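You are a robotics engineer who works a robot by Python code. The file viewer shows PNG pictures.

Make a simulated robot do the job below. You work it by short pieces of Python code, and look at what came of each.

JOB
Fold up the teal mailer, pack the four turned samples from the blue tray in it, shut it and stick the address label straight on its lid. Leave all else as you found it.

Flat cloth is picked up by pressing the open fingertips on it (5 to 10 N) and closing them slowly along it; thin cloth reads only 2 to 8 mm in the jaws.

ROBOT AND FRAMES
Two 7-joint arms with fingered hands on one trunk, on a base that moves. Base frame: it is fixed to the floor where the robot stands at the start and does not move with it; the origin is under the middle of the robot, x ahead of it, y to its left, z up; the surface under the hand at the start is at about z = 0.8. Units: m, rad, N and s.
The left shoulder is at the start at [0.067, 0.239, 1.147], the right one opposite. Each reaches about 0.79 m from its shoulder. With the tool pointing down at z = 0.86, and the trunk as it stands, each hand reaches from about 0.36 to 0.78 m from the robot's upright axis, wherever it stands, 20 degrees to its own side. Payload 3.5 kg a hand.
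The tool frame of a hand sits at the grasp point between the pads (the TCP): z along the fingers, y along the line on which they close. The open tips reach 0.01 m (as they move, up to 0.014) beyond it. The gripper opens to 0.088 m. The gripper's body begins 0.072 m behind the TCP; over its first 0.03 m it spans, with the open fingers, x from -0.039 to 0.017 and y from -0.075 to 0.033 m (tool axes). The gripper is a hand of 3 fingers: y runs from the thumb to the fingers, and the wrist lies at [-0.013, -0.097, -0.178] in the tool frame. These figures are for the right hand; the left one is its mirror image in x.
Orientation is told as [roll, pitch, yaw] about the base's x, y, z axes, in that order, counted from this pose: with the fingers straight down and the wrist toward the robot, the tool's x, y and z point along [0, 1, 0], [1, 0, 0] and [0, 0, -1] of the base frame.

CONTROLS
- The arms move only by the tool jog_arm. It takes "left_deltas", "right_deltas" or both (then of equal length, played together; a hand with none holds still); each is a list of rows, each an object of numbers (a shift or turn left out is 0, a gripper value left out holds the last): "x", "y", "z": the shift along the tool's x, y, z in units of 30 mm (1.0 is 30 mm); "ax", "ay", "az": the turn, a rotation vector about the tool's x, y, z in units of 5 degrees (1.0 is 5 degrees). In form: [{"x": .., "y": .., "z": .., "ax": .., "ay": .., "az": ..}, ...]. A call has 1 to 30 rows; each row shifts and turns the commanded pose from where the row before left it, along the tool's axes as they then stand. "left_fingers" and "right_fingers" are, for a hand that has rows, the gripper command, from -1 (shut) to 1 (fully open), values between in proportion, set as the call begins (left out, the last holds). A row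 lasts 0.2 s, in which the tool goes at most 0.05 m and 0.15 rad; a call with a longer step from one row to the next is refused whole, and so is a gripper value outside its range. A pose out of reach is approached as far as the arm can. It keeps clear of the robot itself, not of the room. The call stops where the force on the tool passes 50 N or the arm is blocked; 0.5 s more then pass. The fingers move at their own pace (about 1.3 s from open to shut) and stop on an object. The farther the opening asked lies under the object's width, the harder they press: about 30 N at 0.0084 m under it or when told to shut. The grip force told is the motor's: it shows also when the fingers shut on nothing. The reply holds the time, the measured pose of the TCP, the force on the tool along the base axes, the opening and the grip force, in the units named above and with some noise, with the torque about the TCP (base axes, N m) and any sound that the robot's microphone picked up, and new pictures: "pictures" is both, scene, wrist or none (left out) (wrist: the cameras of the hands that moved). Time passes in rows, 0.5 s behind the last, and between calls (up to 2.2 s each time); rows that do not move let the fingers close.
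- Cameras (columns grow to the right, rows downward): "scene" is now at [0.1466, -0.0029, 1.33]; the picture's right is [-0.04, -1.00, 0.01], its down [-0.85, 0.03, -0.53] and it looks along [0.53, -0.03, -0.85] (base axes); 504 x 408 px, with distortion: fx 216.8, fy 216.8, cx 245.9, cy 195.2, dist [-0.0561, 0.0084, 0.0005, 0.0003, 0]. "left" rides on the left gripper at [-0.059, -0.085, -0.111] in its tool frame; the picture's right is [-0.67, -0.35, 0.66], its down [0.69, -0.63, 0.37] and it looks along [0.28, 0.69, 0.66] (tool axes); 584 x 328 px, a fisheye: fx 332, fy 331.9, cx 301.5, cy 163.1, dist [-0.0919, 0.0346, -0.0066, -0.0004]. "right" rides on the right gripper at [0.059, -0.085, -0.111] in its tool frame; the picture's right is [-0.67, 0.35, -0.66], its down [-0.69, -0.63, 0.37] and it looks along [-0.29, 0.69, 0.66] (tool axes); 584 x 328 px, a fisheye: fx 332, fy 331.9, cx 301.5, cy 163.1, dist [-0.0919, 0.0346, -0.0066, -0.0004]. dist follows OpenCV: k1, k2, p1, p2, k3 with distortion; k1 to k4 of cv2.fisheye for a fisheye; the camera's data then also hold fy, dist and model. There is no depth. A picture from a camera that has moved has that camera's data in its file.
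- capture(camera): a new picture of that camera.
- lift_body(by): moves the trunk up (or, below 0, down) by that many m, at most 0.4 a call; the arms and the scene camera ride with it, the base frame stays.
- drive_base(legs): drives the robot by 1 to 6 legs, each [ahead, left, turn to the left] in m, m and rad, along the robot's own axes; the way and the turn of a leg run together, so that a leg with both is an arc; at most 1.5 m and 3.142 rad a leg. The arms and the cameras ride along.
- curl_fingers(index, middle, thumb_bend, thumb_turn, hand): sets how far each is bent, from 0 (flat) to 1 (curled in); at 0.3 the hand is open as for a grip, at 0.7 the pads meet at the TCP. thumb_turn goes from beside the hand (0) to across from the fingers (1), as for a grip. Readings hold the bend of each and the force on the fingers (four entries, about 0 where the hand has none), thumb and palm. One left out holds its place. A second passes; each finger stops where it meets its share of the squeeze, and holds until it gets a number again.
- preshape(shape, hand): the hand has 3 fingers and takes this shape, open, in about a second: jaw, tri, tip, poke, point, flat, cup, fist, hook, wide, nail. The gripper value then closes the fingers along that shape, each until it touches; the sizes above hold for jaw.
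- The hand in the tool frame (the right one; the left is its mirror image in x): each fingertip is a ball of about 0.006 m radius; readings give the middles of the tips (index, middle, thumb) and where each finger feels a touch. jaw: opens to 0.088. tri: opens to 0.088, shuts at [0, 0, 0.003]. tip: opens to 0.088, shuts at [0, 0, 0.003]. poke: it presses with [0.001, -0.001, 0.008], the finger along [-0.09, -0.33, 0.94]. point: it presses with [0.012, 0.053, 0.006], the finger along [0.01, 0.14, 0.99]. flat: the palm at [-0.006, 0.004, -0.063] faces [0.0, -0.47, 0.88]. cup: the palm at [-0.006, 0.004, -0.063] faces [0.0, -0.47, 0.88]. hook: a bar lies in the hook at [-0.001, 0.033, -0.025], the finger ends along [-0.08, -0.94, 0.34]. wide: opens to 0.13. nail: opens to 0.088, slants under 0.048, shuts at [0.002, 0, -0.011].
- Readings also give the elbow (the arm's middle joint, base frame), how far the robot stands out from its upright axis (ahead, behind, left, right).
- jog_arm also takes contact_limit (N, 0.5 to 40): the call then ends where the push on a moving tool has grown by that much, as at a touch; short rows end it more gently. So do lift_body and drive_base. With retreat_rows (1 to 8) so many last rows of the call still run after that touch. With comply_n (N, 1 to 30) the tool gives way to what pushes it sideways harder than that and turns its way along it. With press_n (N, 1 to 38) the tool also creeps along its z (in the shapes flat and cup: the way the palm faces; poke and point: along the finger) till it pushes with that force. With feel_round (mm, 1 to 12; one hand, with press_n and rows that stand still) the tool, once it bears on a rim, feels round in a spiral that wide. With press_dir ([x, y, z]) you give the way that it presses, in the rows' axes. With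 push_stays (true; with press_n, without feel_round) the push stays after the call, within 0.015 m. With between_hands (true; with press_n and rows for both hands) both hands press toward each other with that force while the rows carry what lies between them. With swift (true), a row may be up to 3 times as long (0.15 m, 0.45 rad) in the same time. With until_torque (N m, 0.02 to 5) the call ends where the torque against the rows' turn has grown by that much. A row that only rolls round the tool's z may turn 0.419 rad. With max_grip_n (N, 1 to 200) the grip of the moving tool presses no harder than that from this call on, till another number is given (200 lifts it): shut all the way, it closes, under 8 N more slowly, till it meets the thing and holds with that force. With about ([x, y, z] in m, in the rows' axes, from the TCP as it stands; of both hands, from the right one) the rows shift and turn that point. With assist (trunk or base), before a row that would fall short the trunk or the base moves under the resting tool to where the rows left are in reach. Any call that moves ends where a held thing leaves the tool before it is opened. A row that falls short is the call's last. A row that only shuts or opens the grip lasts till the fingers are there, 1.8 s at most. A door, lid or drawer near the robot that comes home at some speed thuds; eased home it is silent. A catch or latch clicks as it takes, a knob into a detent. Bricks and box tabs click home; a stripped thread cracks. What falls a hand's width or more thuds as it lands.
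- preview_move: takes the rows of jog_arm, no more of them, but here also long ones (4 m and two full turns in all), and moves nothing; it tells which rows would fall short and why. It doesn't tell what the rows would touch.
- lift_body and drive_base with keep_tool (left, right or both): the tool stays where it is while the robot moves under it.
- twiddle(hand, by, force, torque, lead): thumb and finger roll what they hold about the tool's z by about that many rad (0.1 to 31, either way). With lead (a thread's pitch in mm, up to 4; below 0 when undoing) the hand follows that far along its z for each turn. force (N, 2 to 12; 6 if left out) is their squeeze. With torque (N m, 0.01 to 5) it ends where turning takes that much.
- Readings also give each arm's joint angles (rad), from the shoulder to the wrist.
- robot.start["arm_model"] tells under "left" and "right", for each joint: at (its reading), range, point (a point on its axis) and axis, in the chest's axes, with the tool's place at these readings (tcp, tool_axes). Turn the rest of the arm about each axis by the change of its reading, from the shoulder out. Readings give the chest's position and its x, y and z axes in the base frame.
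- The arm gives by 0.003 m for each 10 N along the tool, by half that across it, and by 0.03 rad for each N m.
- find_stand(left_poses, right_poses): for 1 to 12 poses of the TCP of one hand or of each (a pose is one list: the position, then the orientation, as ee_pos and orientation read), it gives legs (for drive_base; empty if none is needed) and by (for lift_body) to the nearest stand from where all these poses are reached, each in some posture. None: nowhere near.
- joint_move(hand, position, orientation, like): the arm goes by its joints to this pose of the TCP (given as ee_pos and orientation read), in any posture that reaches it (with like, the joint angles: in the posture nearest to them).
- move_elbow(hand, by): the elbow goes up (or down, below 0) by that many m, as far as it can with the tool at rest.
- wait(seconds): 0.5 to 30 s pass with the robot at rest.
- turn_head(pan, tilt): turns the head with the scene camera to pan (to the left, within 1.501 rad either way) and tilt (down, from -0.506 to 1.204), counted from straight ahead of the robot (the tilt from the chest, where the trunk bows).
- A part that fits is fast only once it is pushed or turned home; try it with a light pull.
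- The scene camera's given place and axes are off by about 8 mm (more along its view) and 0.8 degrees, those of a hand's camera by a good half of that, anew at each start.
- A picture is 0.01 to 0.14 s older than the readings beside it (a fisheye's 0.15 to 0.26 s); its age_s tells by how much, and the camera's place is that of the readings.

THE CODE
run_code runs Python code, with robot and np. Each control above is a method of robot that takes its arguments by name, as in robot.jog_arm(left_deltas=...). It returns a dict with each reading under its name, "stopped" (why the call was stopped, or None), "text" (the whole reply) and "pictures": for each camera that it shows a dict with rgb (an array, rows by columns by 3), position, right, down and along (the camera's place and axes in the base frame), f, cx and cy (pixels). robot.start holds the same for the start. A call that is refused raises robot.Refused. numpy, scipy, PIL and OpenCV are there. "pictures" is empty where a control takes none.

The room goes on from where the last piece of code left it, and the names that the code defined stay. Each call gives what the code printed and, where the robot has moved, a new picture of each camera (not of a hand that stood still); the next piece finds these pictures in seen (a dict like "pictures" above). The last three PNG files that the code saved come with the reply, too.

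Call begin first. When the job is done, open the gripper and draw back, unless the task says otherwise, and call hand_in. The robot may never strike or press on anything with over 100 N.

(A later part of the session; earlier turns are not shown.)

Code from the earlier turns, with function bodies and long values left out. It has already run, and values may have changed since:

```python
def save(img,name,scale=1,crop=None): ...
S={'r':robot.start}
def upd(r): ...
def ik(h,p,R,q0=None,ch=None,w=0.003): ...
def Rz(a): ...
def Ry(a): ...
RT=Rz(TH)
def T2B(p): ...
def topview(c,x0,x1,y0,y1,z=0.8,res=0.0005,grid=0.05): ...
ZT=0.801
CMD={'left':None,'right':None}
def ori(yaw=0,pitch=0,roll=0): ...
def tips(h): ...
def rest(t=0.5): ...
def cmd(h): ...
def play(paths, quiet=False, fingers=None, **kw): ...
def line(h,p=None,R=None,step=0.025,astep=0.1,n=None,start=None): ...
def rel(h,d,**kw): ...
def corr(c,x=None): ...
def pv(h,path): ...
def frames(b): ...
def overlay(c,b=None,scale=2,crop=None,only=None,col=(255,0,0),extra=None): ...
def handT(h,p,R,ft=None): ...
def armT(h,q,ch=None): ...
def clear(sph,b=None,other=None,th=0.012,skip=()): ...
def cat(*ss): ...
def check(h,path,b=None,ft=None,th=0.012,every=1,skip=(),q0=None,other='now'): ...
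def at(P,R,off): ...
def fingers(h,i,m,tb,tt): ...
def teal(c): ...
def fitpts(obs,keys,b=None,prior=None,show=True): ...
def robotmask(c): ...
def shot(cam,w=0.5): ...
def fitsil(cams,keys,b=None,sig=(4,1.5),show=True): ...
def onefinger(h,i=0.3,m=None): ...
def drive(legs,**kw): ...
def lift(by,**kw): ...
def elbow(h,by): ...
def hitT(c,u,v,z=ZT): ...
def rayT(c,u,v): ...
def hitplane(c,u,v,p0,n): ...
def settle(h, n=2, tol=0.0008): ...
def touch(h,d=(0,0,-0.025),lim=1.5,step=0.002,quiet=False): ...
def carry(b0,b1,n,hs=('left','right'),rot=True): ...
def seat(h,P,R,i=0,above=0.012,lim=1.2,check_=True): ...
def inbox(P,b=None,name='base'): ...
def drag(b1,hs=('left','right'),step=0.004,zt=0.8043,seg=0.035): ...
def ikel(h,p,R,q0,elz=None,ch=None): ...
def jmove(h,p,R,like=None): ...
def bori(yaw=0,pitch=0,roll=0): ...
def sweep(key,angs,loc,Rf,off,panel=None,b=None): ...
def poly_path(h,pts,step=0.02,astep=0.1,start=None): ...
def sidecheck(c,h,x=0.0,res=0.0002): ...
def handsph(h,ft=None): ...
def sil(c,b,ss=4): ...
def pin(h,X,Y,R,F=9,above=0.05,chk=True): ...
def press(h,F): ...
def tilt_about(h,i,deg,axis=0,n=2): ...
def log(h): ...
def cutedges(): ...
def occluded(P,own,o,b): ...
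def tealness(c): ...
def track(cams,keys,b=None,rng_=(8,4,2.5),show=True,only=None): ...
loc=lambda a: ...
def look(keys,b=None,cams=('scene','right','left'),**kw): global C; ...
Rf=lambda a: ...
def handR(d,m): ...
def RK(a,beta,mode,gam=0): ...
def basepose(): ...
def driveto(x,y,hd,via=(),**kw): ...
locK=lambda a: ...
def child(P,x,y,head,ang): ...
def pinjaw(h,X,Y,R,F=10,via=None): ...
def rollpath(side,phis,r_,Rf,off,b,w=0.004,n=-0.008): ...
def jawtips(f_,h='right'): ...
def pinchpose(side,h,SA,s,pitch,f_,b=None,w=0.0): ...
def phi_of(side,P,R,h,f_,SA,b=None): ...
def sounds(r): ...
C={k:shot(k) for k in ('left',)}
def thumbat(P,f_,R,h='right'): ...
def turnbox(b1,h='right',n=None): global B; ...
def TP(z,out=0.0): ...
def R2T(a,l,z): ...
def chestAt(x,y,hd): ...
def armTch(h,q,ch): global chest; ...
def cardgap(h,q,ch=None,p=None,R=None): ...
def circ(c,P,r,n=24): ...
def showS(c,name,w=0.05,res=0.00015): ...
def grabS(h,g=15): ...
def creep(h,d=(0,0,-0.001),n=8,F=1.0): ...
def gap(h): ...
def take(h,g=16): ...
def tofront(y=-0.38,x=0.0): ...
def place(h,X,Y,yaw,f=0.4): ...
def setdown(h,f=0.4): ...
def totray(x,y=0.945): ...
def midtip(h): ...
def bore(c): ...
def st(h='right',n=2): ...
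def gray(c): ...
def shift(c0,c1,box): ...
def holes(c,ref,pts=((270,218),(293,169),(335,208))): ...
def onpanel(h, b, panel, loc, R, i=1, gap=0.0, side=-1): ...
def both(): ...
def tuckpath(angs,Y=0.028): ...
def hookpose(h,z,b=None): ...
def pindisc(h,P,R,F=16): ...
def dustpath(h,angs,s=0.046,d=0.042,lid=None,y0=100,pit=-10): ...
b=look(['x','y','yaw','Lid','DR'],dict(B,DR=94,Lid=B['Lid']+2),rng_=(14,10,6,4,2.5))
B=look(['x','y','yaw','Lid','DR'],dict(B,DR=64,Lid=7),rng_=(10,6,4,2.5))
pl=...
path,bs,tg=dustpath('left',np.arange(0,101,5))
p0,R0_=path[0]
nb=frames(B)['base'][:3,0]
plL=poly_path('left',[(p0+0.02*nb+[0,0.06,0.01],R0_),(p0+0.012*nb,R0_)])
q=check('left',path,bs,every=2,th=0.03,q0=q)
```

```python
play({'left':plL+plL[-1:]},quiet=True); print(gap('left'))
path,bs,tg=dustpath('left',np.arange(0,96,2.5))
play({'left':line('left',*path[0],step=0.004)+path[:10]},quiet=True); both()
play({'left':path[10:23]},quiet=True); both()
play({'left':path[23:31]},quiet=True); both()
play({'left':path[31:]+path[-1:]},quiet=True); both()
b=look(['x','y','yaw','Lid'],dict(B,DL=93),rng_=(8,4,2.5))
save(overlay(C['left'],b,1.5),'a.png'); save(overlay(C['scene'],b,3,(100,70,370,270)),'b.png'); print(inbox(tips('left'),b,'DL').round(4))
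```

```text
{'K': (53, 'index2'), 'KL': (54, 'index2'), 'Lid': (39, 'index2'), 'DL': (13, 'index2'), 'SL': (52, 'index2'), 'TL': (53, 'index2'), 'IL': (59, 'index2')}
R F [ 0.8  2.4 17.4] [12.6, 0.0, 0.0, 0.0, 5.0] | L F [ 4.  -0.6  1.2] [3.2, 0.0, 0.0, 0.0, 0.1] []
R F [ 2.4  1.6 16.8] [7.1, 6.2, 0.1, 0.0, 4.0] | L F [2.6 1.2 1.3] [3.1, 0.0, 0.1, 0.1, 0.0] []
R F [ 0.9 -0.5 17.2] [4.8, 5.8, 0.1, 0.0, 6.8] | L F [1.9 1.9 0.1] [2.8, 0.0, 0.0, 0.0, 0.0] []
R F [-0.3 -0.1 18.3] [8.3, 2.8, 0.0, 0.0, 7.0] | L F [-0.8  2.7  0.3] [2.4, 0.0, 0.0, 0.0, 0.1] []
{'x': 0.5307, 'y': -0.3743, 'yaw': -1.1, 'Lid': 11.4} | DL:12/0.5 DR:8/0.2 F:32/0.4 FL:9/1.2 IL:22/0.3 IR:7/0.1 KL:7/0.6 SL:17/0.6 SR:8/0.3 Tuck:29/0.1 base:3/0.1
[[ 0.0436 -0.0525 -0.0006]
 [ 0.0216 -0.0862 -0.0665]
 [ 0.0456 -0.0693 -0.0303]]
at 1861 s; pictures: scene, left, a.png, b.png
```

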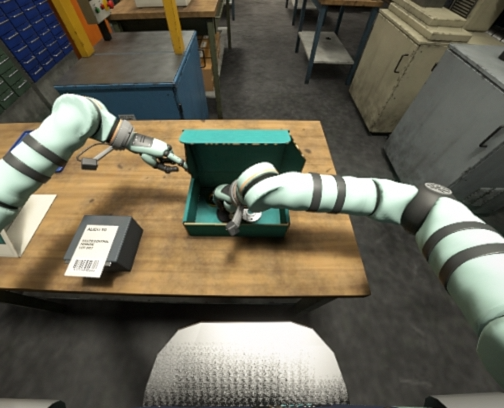

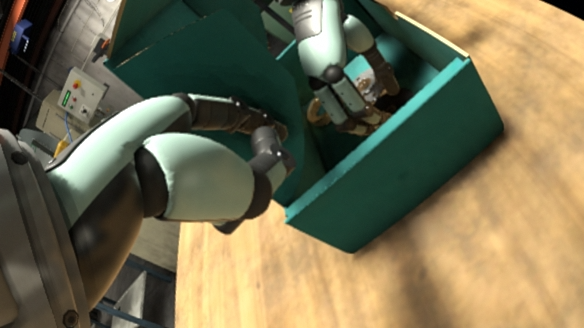

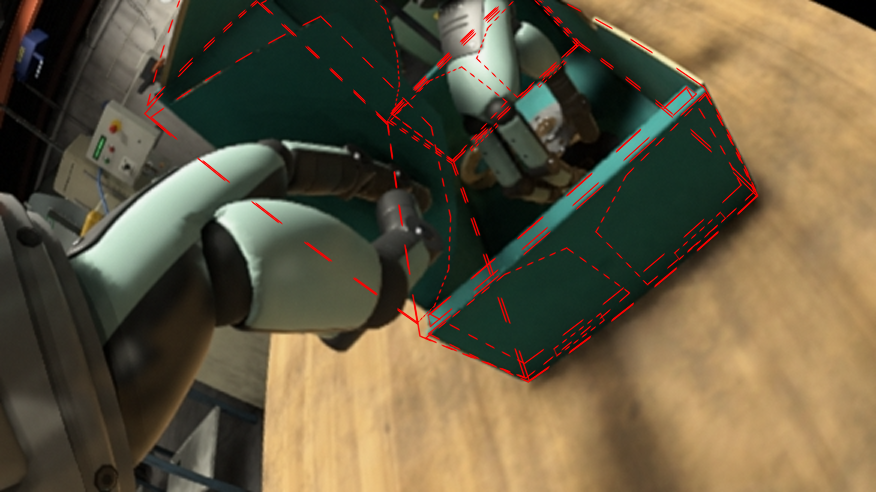

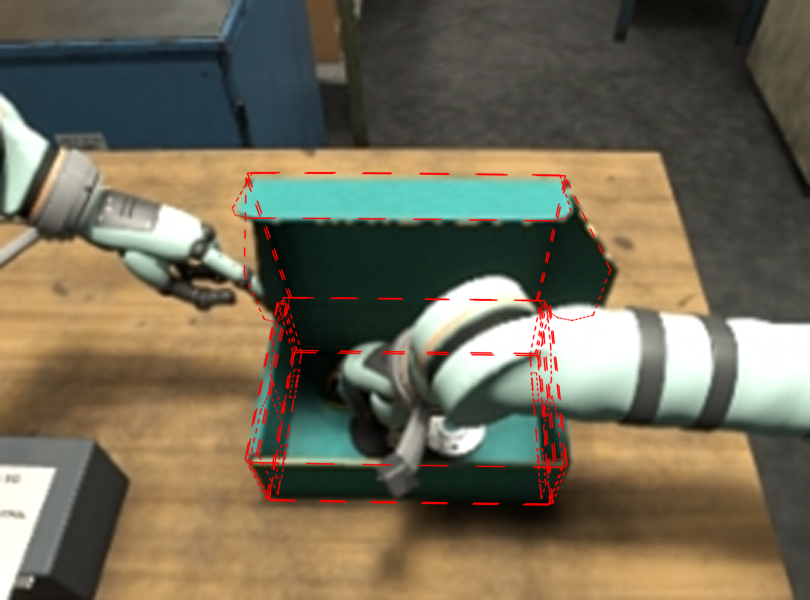

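```python
B=b
rel('left',(0.005,0.03,0.0),step=0.005,quiet=True); rel('left',(0,0.03,0.02),step=0.01,quiet=True)
rel('right',(-0.005,0,0.03),step=0.005,quiet=True); rel('right',(-0.025,-0.01,0.07),step=0.012,quiet=True)
B=look(['x','y','yaw','Lid','DL','DR'],dict(B,DL=72,Lid=10),rng_=(10,6,4,2.5))
save(overlay(C['right'],B,1.5),'c.png')
pl=poly_path('right',[(np.array([0.46,-0.50,0.95]),ori(50,0,0)),(np.array([0.52,-0.61,0.97]),ori(70,-5,0)),(np.array([0.56,-0.62,0.97]),ori(80,-10,0))])
check('right',pl,B,every=2,th=0.03); play({'right':pl},quiet=True)
upd(robot.preshape(shape='point',hand='right')); CMD['right']=None
B=look(['x','y','yaw','Lid','DL','DR','Tuck','F'],B,rng_=(6,4,2.5))
save(overlay(C['scene'],B,3,(110,70,380,270)),'b.png'); save(overlay(C['left'],B,1.5),'a.png')
```

```text
{'x': 0.5298, 'y': -0.3736, 'yaw': -0.6, 'Lid': 10.4, 'DL': 68.8, 'DR': 67.0} | DL:38/0.6 DR:7/0.2 F:37/0.5 FL:11/0.7 IL:30/0.1 IR:16/0.3 KL:9/0.5 SL:18/0.9 SR:7/0.6 Tuck:27/0.5 base:9/0.4
right ikerr 0.0001 q [ 0.9   1.23 -0.53  1.75  2.4  -1.41 -0.43] {'DR': (17, 'middle1', 10)}
{'x': 0.5297, 'y': -0.376, 'yaw': -0.7, 'Lid': 10.6, 'DL': 70.5, 'DR': 63.0, 'Tuck': 67.6, 'F': 89.6} | DL:39/0.3 DR:30/0.3 F:41/0.5 FL:5/0.4 FR:6/0.2 IL:30/0.2 IR:25/0.5 KL:7/0.2 KR:6/0.2 SL:25/0.2 SR:24/0.2 Tuck:36/0.1 base:17/0.1
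at 1875 s; pictures: scene, right, left, c.png, b.png, a.png
```

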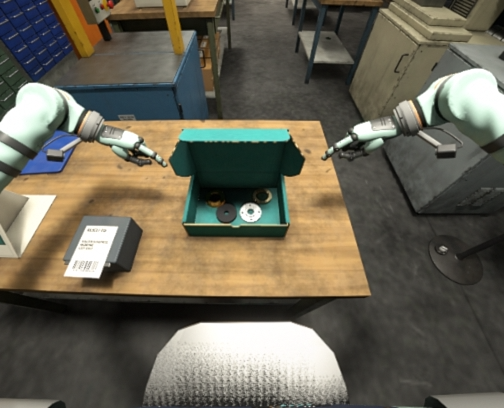

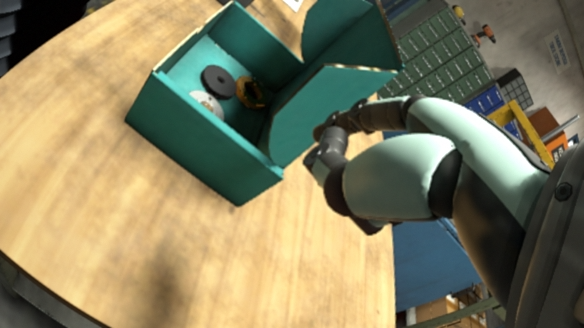

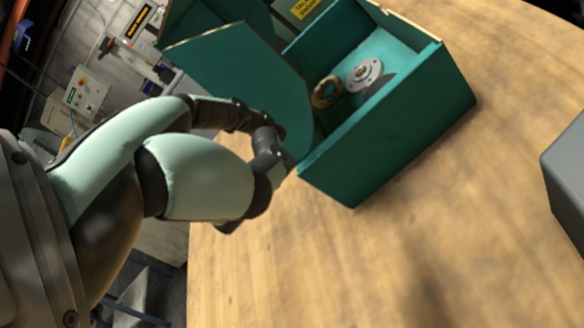

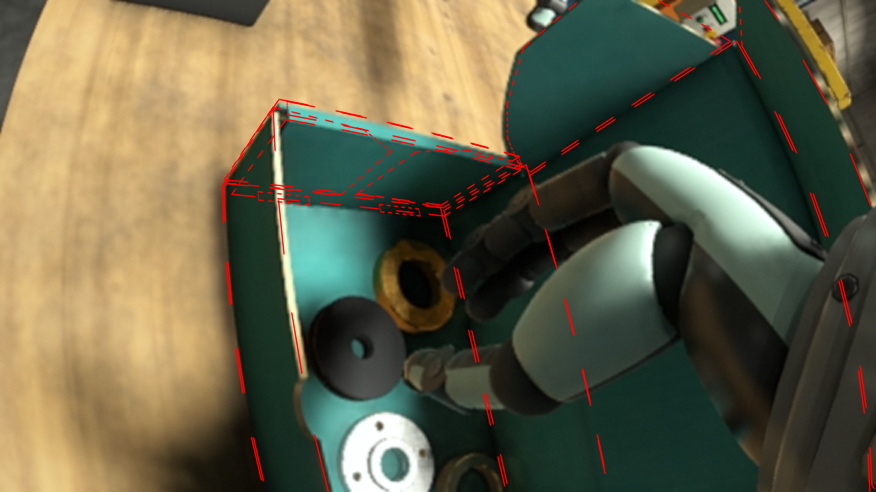

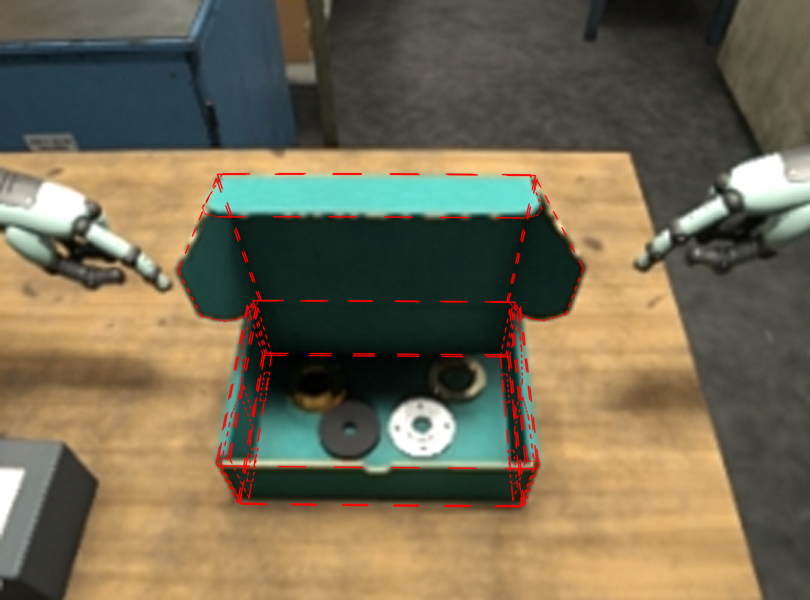

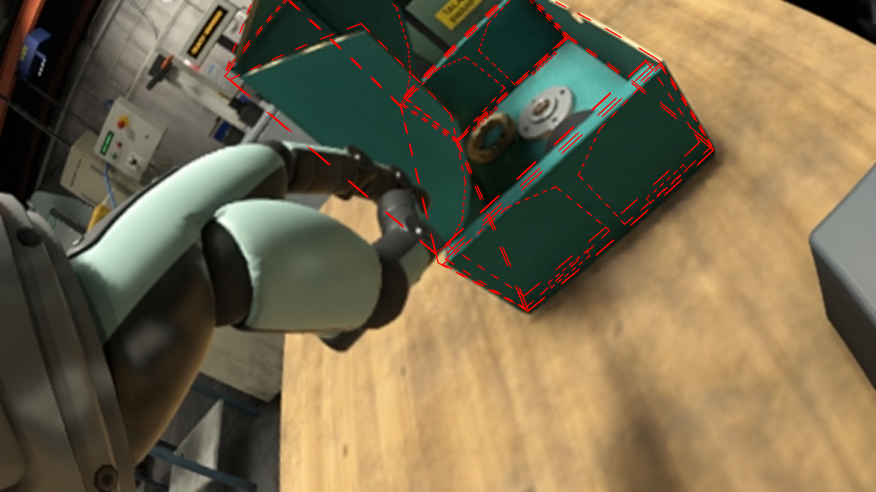

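```python
FV=0.05
def vgrip(h,lid,a=95,psi=24,rho=55,k=1.0,sf=0.112,gapf=0.0,b=None,th0=10.6):
    sg=1 if h=='right' else -1; key='DR' if h=='right' else 'DL'; b=dict(b or B,Lid=float(lid),**{key:float(a)})
    ft=jawtips(FV,h); tilt=b['K']-90+th0+k*(lid-th0)
    R=Rz(np.radians(b['yaw']))@Ry(np.radians(-tilt))@ori(sg*psi,0,sg*rho)
    M=frames(b)['Lid']; Mk=frames(b)[key]
    # unknown p: nearest finger touches the lid's back, thumb touches the flap, fingers at sf
    f=ft[:2]@R.T; i=(f@M[:3,2]).argmax(); 
    A=np.array([M[:3,2],Mk[:3,2],M[:3,0]]); 
    rhs=np.array([M[:3,2]@(M[:3,3]-f[i])-0.0062-gapf, Mk[:3,2]@(Mk[:3,3]-R@ft[2])-0.0088, M[:3,0]@(M[:3,3]-f.mean(0))+sf])
    return np.linalg.solve(A,rhs),R,b
for sr in (1,-1):
    p,R,b=vgrip('right',10.6,rho=sr*55); print(sr,R[:,2].round(2),R[:,1].round(2))
for h in ('right','left'):
  for rho in (40,60,80):
    for k in (0.5,1.0):
        out=[];q=None
        for lid in (10.6,25,40,52,64):
            p,R,b=vgrip(h,lid,rho=rho,k=k); ft=jawtips(FV,h); key='DR' if h=='right' else 'DL'
            q,e=ik(h,T2B(p),RT@R,q); tp=p+ft@R.T
            P,r_,t=cat(handT(h,p,R,ft),armT(h,q)); t=np.array(t); m=np.linalg.norm(P[:,None]-tp[None],axis=2).min(1)>0.012
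            cl=clear((P[m],r_[m],t[m]),b,None,0.006)
            out.append((round(e*1000),inbox(tp[2],b,key)[:2].round(3).tolist(),inbox(tp[:2],b,'Lid')[:,1].round(3).tolist(),cl))
        print(h,rho,k,q.round(1)); [print('    ',o) for o in out[::2]]
```

```text
1 [-0.26  0.75 -0.61] [0.91 0.4  0.11]
-1 [ 0.39 -0.75 -0.53] [0.91 0.4  0.11]
right 40 0.5 [ 0.4  0.9 -0.5  2.4  0.9 -0.8  0.9]
     (0, [0.044, 0.113], [-0.088, -0.098], {'Lid': (5, np.str_('index2'))})
     (0, [0.043, 0.127], [-0.088, -0.098], {})
     (0, [0.04, 0.138], [-0.088, -0.099], {})
right 40 1.0 [ 0.2  0.8 -0.5  2.3  0.4 -0.3  0.5]
     (0, [0.044, 0.113], [-0.088, -0.098], {'Lid': (5, np.str_('index2'))})
     (0, [0.044, 0.113], [-0.088, -0.098], {'Lid': (5, np.str_('index2'))})
     (0, [0.044, 0.113], [-0.088, -0.098], {'Lid': (5, np.str_('index2'))})
right 60 0.5 [ 0.6  1.2 -0.8  2.2  1.9 -0.1 -0. ]
     (0, [0.045, 0.114], [-0.089, -0.096], {})
     (0, [0.044, 0.128], [-0.089, -0.096], {})
     (0, [0.038, 0.138], [-0.09, -0.097], {})
right 60 1.0 [ 0.3  0.8 -0.4  2.1  2.  -0.4 -0.8]
     (0, [0.045, 0.114], [-0.089, -0.096], {})
     (0, [0.045, 0.114], [-0.089, -0.096], {})
     (0, [0.045, 0.114], [-0.089, -0.096], {})
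right 80 0.5 [ 0.4  0.9 -0.5  1.9  2.6 -0.7 -0.4]
     (0, [0.045, 0.114], [-0.09, -0.093], {})
     (0, [0.042, 0.128], [-0.091, -0.093], {})
     (0, [0.036, 0.138], [-0.091, -0.094], {})
right 80 1.0 [ 0.4  0.7 -0.3  1.8  2.6 -0.9 -0.8]
     (0, [0.045, 0.114], [-0.09, -0.093], {})
     (0, [0.045, 0.114], [-0.09, -0.093], {})
     (0, [0.045, 0.114], [-0.09, -0.093], {})
left 40 0.5 [ 0.3  1.  -0.3  2.3  1.2 -0.7  0.6]
     (0, [0.044, -0.113], [0.088, 0.098], {'Lid': (5, np.str_('index2'))})
     (0, [0.043, -0.127], [0.088, 0.098], {})
     (0, [0.04, -0.138], [0.088, 0.099], {})
left 40 1.0 [ 0.2  0.9 -0.4  2.3  0.9 -0.2  0.1]
     (0, [0.044, -0.113], [0.088, 0.098], {'Lid': (5, np.str_('index2'))})
     (0, [0.044, -0.113], [0.088, 0.098], {'Lid': (5, np.str_('index2'))})
     (0, [0.044, -0.113], [0.088, 0.098], {'Lid': (5, np.str_('index2'))})
left 60 0.5 [ 0.4  1.1 -0.4  2.1  2.1 -0.5 -0.2]
     (0, [0.045, -0.114], [0.089, 0.096], {})
     (0, [0.044, -0.128], [0.089, 0.096], {})
     (0, [0.038, -0.138], [0.09, 0.097], {})
left 60 1.0 [ 0.2  0.7 -0.2  2.   2.2 -0.7 -0.8]
     (0, [0.045, -0.114], [0.089, 0.096], {})
     (0, [0.045, -0.114], [0.089, 0.096], {})
     (0, [0.045, -0.114], [0.089, 0.096], {'disp': (-5, np.str_('fore')), 'label': (-16, np.str_('fore'))})
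left 80 0.5 [ 0.4  0.9 -0.4  1.8  2.6 -0.9 -0.3]
     (0, [0.045, -0.114], [0.09, 0.093], {})
     (0, [0.042, -0.128], [0.091, 0.093], {})
     (0, [0.036, -0.138], [0.091, 0.094], {'disp': (1, np.str_('fore')), 'label': (-1, np.str_('fore'))})
left 80 1.0 [ 0.3  0.7 -0.2  1.8  2.6 -1.1 -0.7]
     (0, [0.045, -0.114], [0.09, 0.093], {})
     (0, [0.045, -0.114], [0.09, 0.093], {})
     (0, [0.045, -0.114], [0.09, 0.093], {'disp': (-28, np.str_('fore')), 'label': (-30, np.str_('fore'))})
at 1875 s; pictures: none, as the robot has not moved
```

```python
def vg(h,lid,a=95,psi=26,rho=40,t0=8,t1=28,gapf=0.0):
    u=(lid-10.6)/(62-10.6); sg=1 if h=='right' else -1; key='DR' if h=='right' else 'DL'; b=dict(B,Lid=float(lid),**{key:float(a)})
    ft=jawtips(FV,h); tilt=t0+(t1-t0)*u
    R=Rz(np.radians(b['yaw']))@Ry(np.radians(-tilt))@ori(sg*psi,0,sg*rho)
    M=frames(b)['Lid']; Mk=frames(b)[key]; f=ft[:2]@R.T; i=(f@M[:3,2]).argmax()
    A=np.array([M[:3,2],Mk[:3,2],M[:3,0]])
    rhs=np.array([M[:3,2]@(M[:3,3]-f[i])-0.0062-gapf, Mk[:3,2]@(Mk[:3,3]-R@ft[2])-0.0088, M[:3,0]@(M[:3,3]-R@ft[2])+0.112])
    return np.linalg.solve(A,rhs),R,b
for h in ('right','left'):
  for (psi,rho,t0,t1) in ((26,35,8,28),(30,45,5,22),(34,50,5,22),(30,55,0,18)):
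        out=[];q=None
        for lid in (10.6,23,36,49,62):
            p,R,b=vg(h,lid,psi=psi,rho=rho,t0=t0,t1=t1); ft=jawtips(FV,h); key='DR' if h=='right' else 'DL'
            q,e=ik(h,T2B(p),RT@R,q); tp=p+ft@R.T
            P,r_,t=cat(handT(h,p,R,ft),armT(h,q)); t=np.array(t); m=np.linalg.norm(P[:,None]-tp[None],axis=2).min(1)>0.012
            cl=clear((P[m],r_[m],t[m]),b,None,0.006); cl.update(clear((P,r_,t),None,None,0.08,skip=('table',)))
            out.append((round(e*1000),q.round(1).tolist(),inbox(tp[2],b,key)[:2].round(3).tolist(),inbox(tp[:2],b,'Lid')[:,1].round(3).tolist(),{k:(v[0],str(v[1])) for k,v in cl.items()}))
        print(h,psi,rho,t0,t1); [print('    ',o) for o in out[::2]]
```

```text
right 26 35 8 28
     (0, [1.0, 1.0, -0.6, 1.9, 1.6, -1.1, 1.0], [0.043, 0.112], [-0.086, -0.097], {'Lid': (5, 'index2')})
     (0, [0.8, 1.0, -0.6, 2.2, 1.3, -1.0, 1.1], [0.042, 0.112], [-0.086, -0.097], {})
     (0, [0.5, 0.9, -0.5, 2.3, 0.9, -0.9, 1.0], [0.038, 0.112], [-0.087, -0.097], {})
right 30 45 5 22
     (0, [1.1, 1.1, -0.8, 1.8, 2.0, -0.9, 0.7], [0.041, 0.112], [-0.083, -0.092], {})
     (0, [1.0, 1.2, -0.8, 2.0, 1.7, -0.7, 0.7], [0.04, 0.112], [-0.083, -0.092], {})
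     (0, [0.8, 1.1, -0.8, 2.1, 1.4, -0.5, 0.7], [0.032, 0.112], [-0.084, -0.093], {})
right 34 50 5 22
     (0, [1.1, 1.1, -0.9, 1.7, 2.3, -0.9, 0.5], [0.039, 0.112], [-0.08, -0.088], {})
     (0, [1.0, 1.2, -0.9, 1.9, 2.0, -0.7, 0.4], [0.038, 0.112], [-0.08, -0.088], {})
     (0, [0.9, 1.2, -0.9, 2.0, 1.8, -0.5, 0.4], [0.03, 0.112], [-0.081, -0.089], {})
right 30 55 0 18
     (0, [1.1, 1.1, -0.9, 1.7, 2.4, -0.8, 0.5], [0.042, 0.112], [-0.084, -0.091], {})
     (0, [1.0, 1.2, -0.9, 1.9, 2.2, -0.6, 0.4], [0.038, 0.112], [-0.084, -0.092], {})
     (0, [0.8, 1.2, -0.9, 2.0, 2.0, -0.4, 0.3], [0.028, 0.112], [-0.085, -0.092], {})
left 26 35 8 28
     (0, [0.9, 1.0, -0.5, 1.9, 1.8, -1.2, 0.8], [0.043, -0.112], [0.086, 0.097], {'Lid': (5, 'index2')})
     (0, [0.7, 1.0, -0.4, 2.1, 1.5, -1.0, 0.8], [0.042, -0.112], [0.086, 0.097], {})
     (0, [0.4, 0.9, -0.4, 2.2, 1.2, -0.9, 0.7], [0.038, -0.112], [0.087, 0.097], {'disp': (60, 'fore'), 'label': (48, 'fore')})
left 30 45 5 22
     (0, [1.0, 1.1, -0.7, 1.7, 2.1, -1.0, 0.6], [0.041, -0.112], [0.083, 0.092], {})
     (0, [0.8, 1.1, -0.6, 2.0, 1.9, -0.8, 0.5], [0.04, -0.112], [0.083, 0.092], {})
     (0, [0.6, 1.1, -0.6, 2.1, 1.7, -0.7, 0.4], [0.032, -0.112], [0.084, 0.093], {'disp': (74, 'wr')})
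left 34 50 5 22
     (0, [1.0, 1.1, -0.7, 1.6, 2.3, -1.1, 0.4], [0.039, -0.112], [0.08, 0.088], {})
     (0, [0.8, 1.1, -0.6, 1.9, 2.2, -0.9, 0.3], [0.038, -0.112], [0.08, 0.088], {})
     (0, [0.7, 1.1, -0.6, 2.0, 2.0, -0.7, 0.2], [0.03, -0.112], [0.081, 0.089], {'disp': (74, 'wr'), 'label': (79, 'fore')})
left 30 55 0 18
     (0, [1.0, 1.1, -0.7, 1.6, 2.4, -1.0, 0.5], [0.042, -0.112], [0.084, 0.091], {})
     (0, [0.8, 1.1, -0.7, 1.8, 2.3, -0.8, 0.3], [0.038, -0.112], [0.084, 0.092], {})
     (0, [0.6, 1.1, -0.6, 1.9, 2.1, -0.7, 0.1], [0.028, -0.112], [0.085, 0.092], {'disp': (65, 'wr'), 'label': (71, 'fore')})
at 1875 s; pictures: none, as the robot has not moved
```

```python
VG=dict(psi=28,rho=40,t0=7,t1=27)
ey=frames(B)['base'][:3,1]; pl={}
for h,sg in (('right',-1),('left',1)):
    p,R,b=vg(h,10.6,a=97,gapf=0.003,**VG)
    pl[h]=poly_path(h,[(p+sg*0.11*ey+[0,0,0.01],R)],step=0.02,astep=0.08)
    check(h,pl[h],B,every=2,th=0.025); print(pv(h,pl[h]))
play(pl,quiet=True)
for h in pl: upd(robot.preshape(shape='jaw',hand=h)); CMD[h]=None
rest(1.0)
play({h:[cmd(h)]*4 for h in pl},fingers={'left':FV,'right':FV},max_grip_n=20,quiet=True)
for h,sg in (('right',-1),('left',1)):
    p,R,b=vg(h,10.6,a=97,gapf=0.003,**VG)
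    pl[h]=poly_path(h,[(p+sg*0.045*ey,R)],step=0.012); check(h,pl[h],B,every=1,th=0.02)
play({h:pl[h]+pl[h][-1:] for h in pl},quiet=True); both()
b=look(['x','y','yaw','Lid'],B,rng_=(6,4,2.5))
for h in pl: print(h,S['r'][h+'_fingertips'],inbox(tips(h),b,'Lid').round(4).tolist())
save(overlay(C['left'],b,1.5),'a.png'); save(overlay(C['right'],b,1.5),'c.png')
```

```text
right ikerr 0.0 q [ 1.    1.36 -0.76  1.81  2.28 -0.9   0.39] {}
every row is in reach
left ikerr 0.0 q [ 0.88  1.3  -0.56  1.69  2.36 -1.11  0.33] {}
every row is in reach
right ikerr 0.0 q [ 1.11  1.24 -0.86  1.87  2.02 -0.82  0.62] {'Lid': (15, 'index2', 5), 'DR': (14, 'index2', 5)}
left ikerr 0.0 q [ 0.96  1.2  -0.65  1.78  2.14 -1.    0.5 ] {'Lid': (14, 'index2', 5), 'DL': (13, 'index2', 5)}
R F [-0.3  0.3 -0.7] [0.1, 0.0, 0.1, 0.0, 0.1] | L F [ 0.1 -0.5  0.1] [0.1, 0.1, 0.0, 0.0, 0.0] []
{'x': 0.5312, 'y': -0.3755, 'yaw': -1.1, 'Lid': 11.2} | DL:45/0.2 DR:44/0.4 F:53/0.3 IL:30/0.2 IR:26/0.6 KL:6/0.5 KR:5/0.3 SL:5/0.4 SR:8/0.6 Tuck:63/0.4 base:18/0.2
right [[0.0047, 0.0289, 0.0029], [-0.0083, 0.029, 0.003], [-0.0002, -0.03, 0.0031]] [[0.1143, -0.1281, -0.0108], [0.1058, -0.1367, -0.0155], [0.1111, -0.1591, 0.0394]]
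left [[-0.0054, 0.0291, 0.0033], [0.0104, 0.028, 0.0027], [-0.0004, -0.0303, 0.0025]] [[0.116, 0.1276, -0.0109], [0.1062, 0.1392, -0.0157], [0.1136, 0.1588, 0.0398]]
at 1886 s; pictures: scene, right, left, a.png, c.png
```

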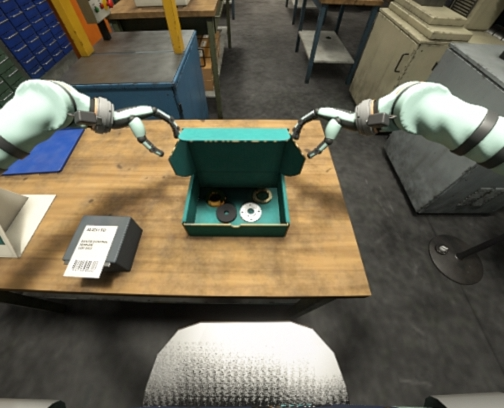

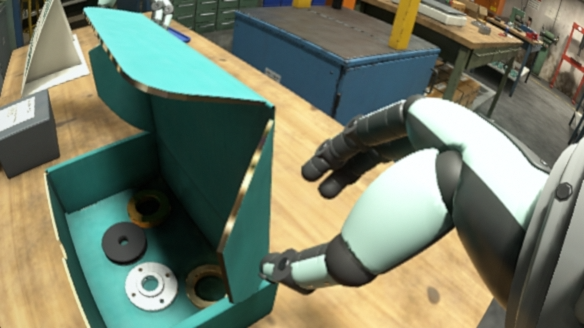

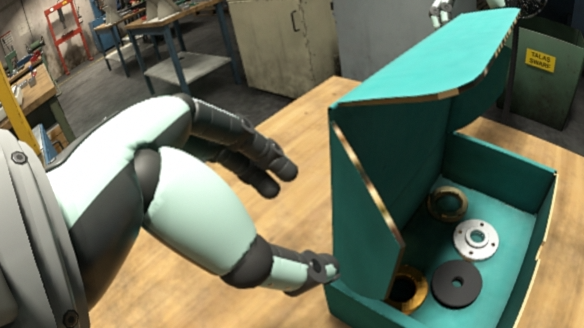

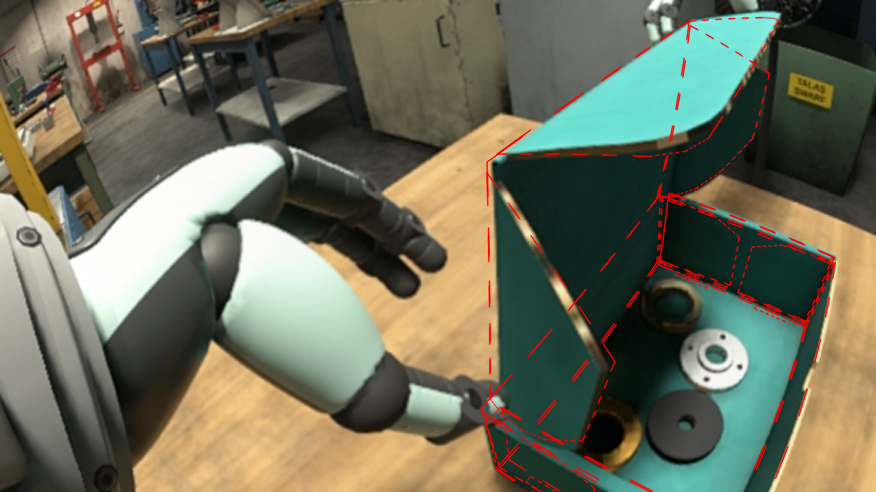

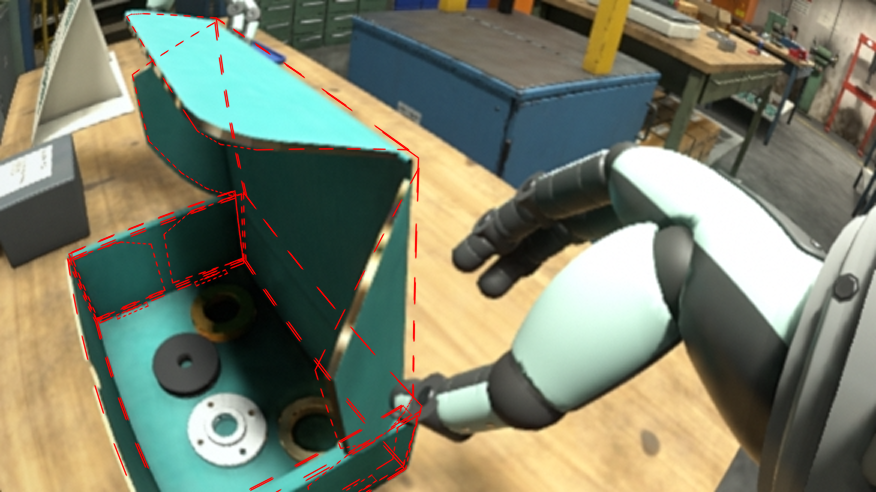

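```python
for h in pl:
    p,R,b_=vg(h,10.6,a=97,gapf=0.003,**VG); pl[h]=line(h,p,R,step=0.003)
r=play({h:pl[h]+pl[h][-1:] for h in pl},quiet=True); both()
b=look(['x','y','yaw','Lid'],dict(b,DL=96,DR=96),rng_=(6,4,2.5))
for h in pl: print(h,inbox(tips(h),b,'Lid').round(4).tolist(),S['r'].get(h+'_touch'))
save(overlay(C['left'],b,1.5),'a.png'); save(overlay(C['right'],b,1.5),'c.png'); save(overlay(C['scene'],b,3,(110,70,380,270)),'b.png')
```

```text
R F [-0.6 -2.7  0.4] [0.0, 0.1, 0.0, 0.0, 2.3] | L F [0.2 1.1 0.6] [0.0, 0.0, 0.0, 0.1, 1.7] []
{'x': 0.531, 'y': -0.3764, 'yaw': -1.4, 'Lid': 9.7} | DL:33/0.9 DR:31/0.3 F:43/0.4 IL:28/0.3 IR:30/0.6 KL:1/0.1 KR:1/1.1 SL:2/0.4 SR:5/0.9 Tuck:60/0.3 base:16/0.2
right [[0.1154, -0.0811, -0.0072], [0.107, -0.0898, -0.0122], [0.1109, -0.1126, 0.0427]] [None, None, [0.0034, -0.0283, 0.0046]]
left [[0.1189, 0.0851, -0.006], [0.1093, 0.0967, -0.0109], [0.1148, 0.1162, 0.0438]] [None, None, [-0.0037, -0.0274, 0.0061]]
at 1890 s; pictures: scene, right, left, a.png, c.png, b.png
```

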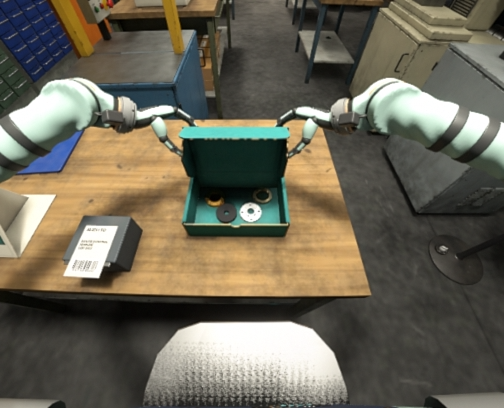

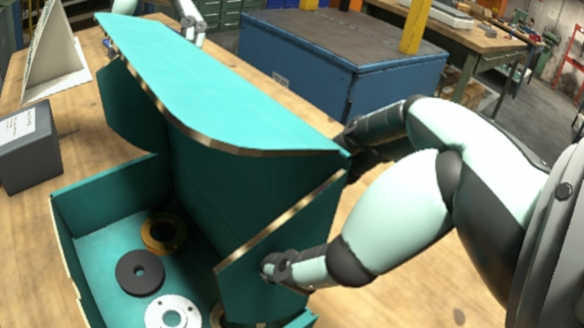

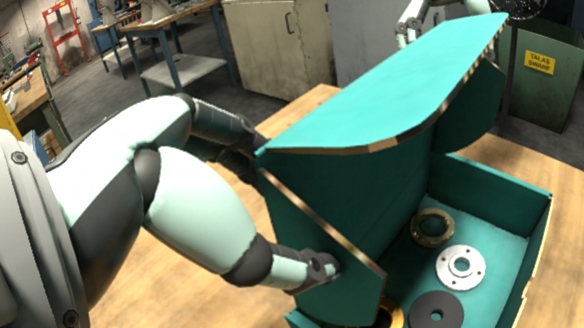

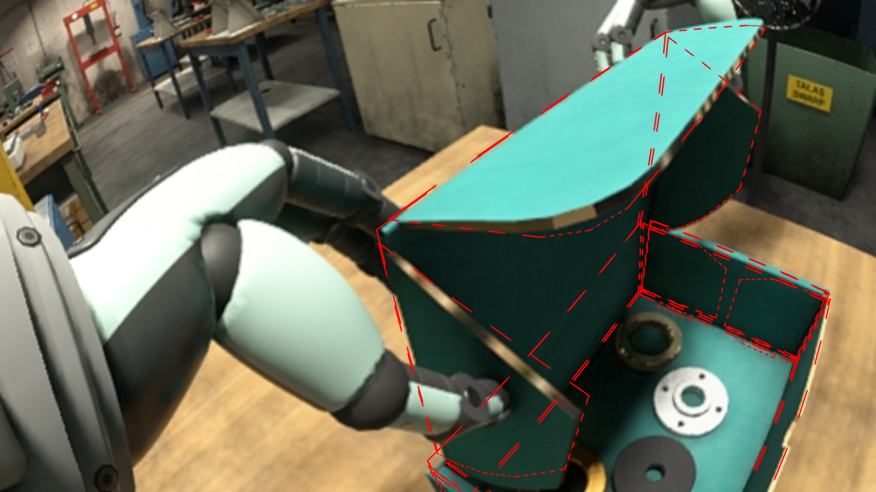

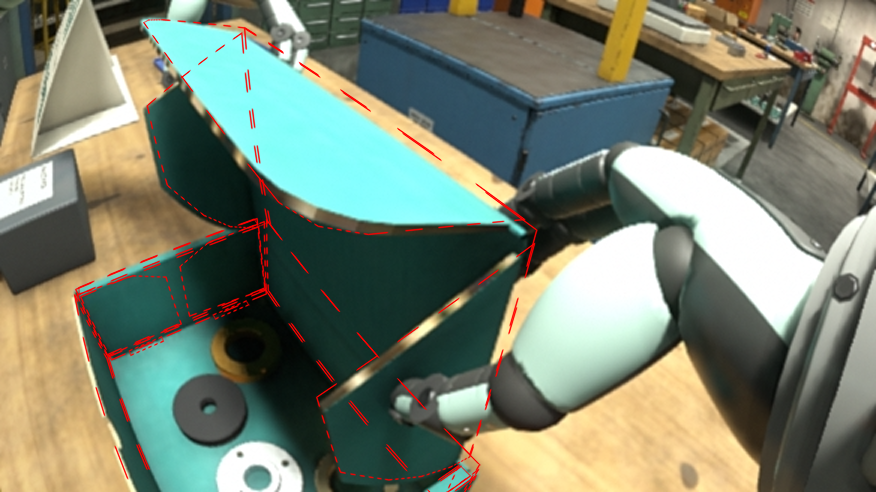

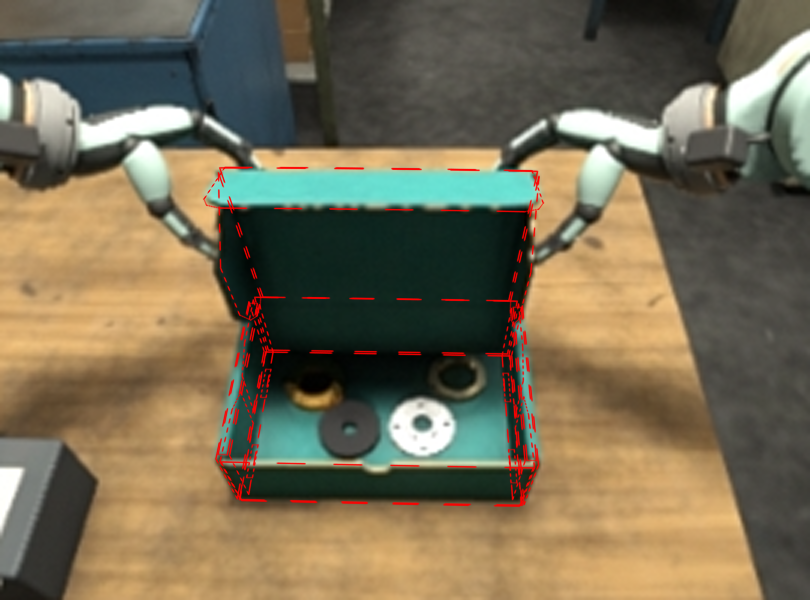

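```python
OFF={'left':-0.003*ey,'right':0.0*ey}
def lidpath(l0,l1,step=1.5):
    out={}
    for h in ('left','right'):
        out[h]=[]
        for lid in np.linspace(l0,l1,int(abs(l1-l0)/step)+2):
            p,R,_=vg(h,lid,a=97,gapf=np.interp(lid,[10.6,14],[0.003,0]),**VG); out[h].append((p+OFF[h],R))
        out[h].append(out[h][-1])
    return out
pl=lidpath(10.6,30); pl={h:line(h,*pl[h][0],n=2)+pl[h] for h in pl}
r=play(pl,quiet=True); both()
b=look(['x','y','yaw','Lid'],dict(b,Lid=30),rng_=(10,6,4,2.5))
for h in pl: print(h,inbox(tips(h),b,'Lid').round(4).tolist(),S['r'].get(h+'_touch'))
save(overlay(C['left'],b,1.5),'a.png'); save(overlay(C['right'],b,1.5),'c.png'); save(overlay(C['scene'],b,3,(110,70,380,270)),'b.png')
```

```text
R F [ 2.7 -1.1  1.8] [2.5, 0.0, 0.1, 0.0, 1.3] | L F [0.  1.1 0. ] [0.1, 0.0, 0.0, 0.0, 1.3] []
{'x': 0.5289, 'y': -0.3764, 'yaw': -1.1, 'Lid': 27.9} | DL:35/0.6 DR:37/0.3 F:24/0.3 IL:19/0.2 IR:27/0.3 SL:8/1.0 SR:5/0.9 Tuck:84/0.3 base:13/0.1
left [[0.105, 0.0811, -0.006], [0.0947, 0.0928, -0.0091], [0.1114, 0.113, 0.0451]] [None, None, [-0.0036, -0.0274, 0.006]]
right [[0.1034, -0.0829, -0.0032], [0.0949, -0.0937, -0.0046], [0.1089, -0.1125, 0.0431]] [[0.0062, 0.0237, 0.0046], None, [0.0027, -0.0243, 0.0067]]
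at 1894 s; pictures: scene, right, left, a.png, c.png, b.png
```

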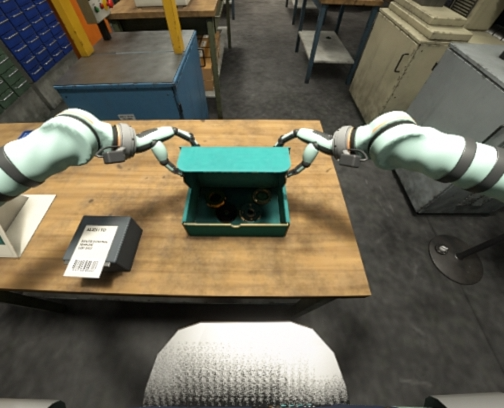

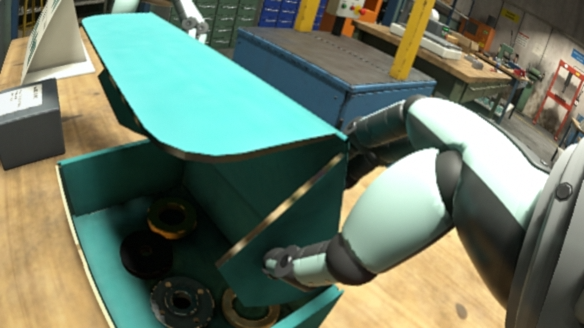

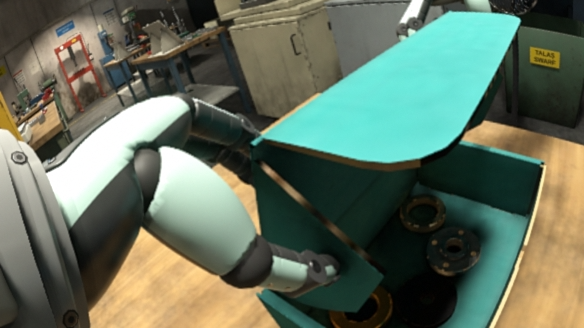

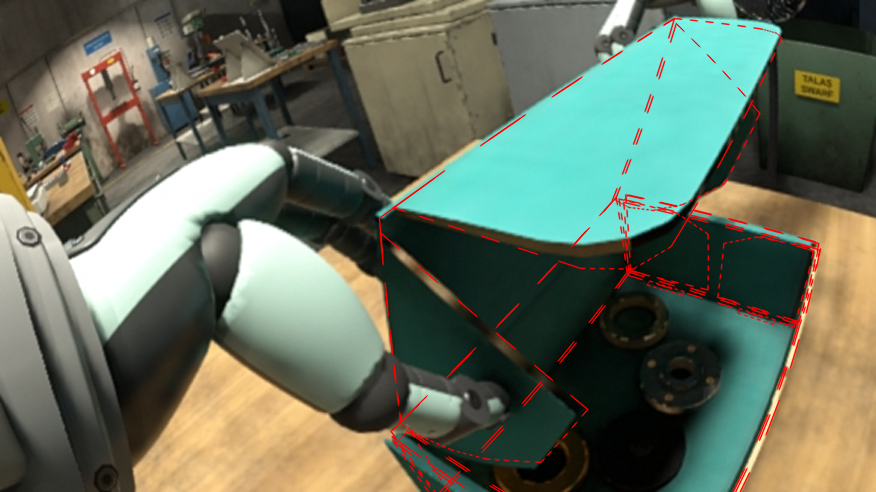

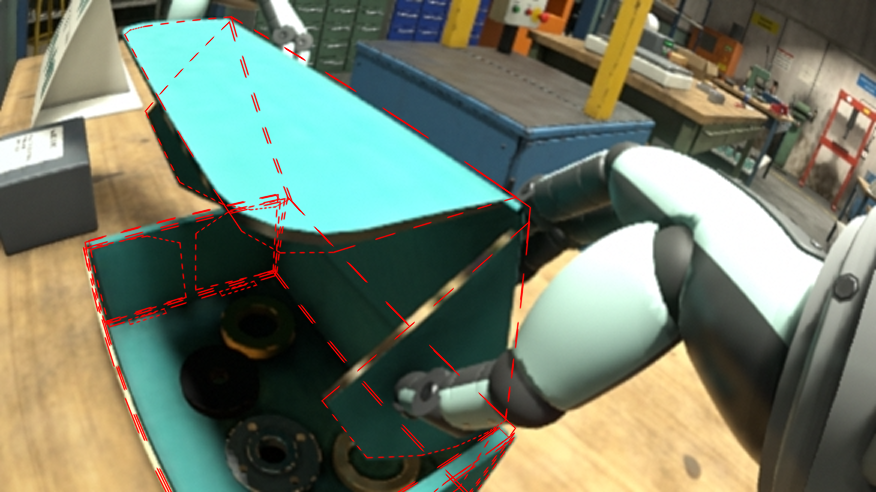

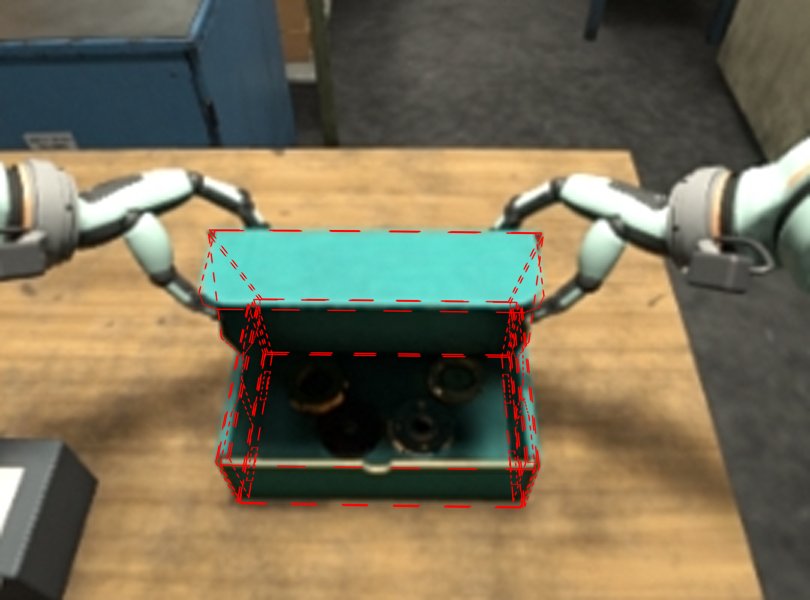

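```python
r=play(lidpath(31.5,45),quiet=True); both()
ok=max(sum(S['r'][h+'_finger forces'][:5]) for h in pl)<9
if ok:
    r=play(lidpath(46.5,62),quiet=True); both()
b=look(['x','y','yaw','Lid'],dict(b,Lid=60 if ok else 43),rng_=(10,6,4,2.5))
for h in pl: print(h,inbox(tips(h),b,'Lid').round(4).tolist(),S['r'].get(h+'_touch'))
save(overlay(C['left'],b,1.5),'a.png'); save(overlay(C['right'],b,1.5),'c.png'); save(overlay(C['scene'],b,3,(110,70,380,270)),'b.png'); print(gap('left').get('disp'),gap('left').get('label'))
```

```text
R F [ 0.8 -2.1  3.3] [2.2, 0.9, 0.1, 0.0, 1.2] | L F [ 0.   0.7 -0.4] [0.1, 0.0, 0.0, 0.1, 1.3] []
R F [ 0.6 -1.2  4.1] [1.8, 2.3, 0.0, 0.1, 1.4] | L F [-0.3  1.3 -0.7] [0.1, 0.1, 0.0, 0.1, 1.6] []
{'x': 0.5252, 'y': -0.3731, 'yaw': 0.6, 'Lid': 59.6} | DL:4/2.4 DR:14/0.2 F:11/0.7 SR:3/1.0 Tuck:84/0.5 base:1/0.3
left [[0.084, 0.0784, -0.0091], [0.0729, 0.0898, -0.0089], [0.105, 0.1114, 0.0359]] [None, None, [-0.0039, -0.0267, 0.0042]]
right [[0.0876, -0.0862, -0.0047], [0.0778, -0.0966, -0.0043], [0.1092, -0.1156, 0.0392]] [[0.0045, 0.0237, 0.0056], [-0.008, 0.0248, 0.008], [0.0045, -0.0271, 0.0058]]
(79, 'wr') None
at 1901 s; pictures: scene, right, left, a.png, c.png, b.png
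```

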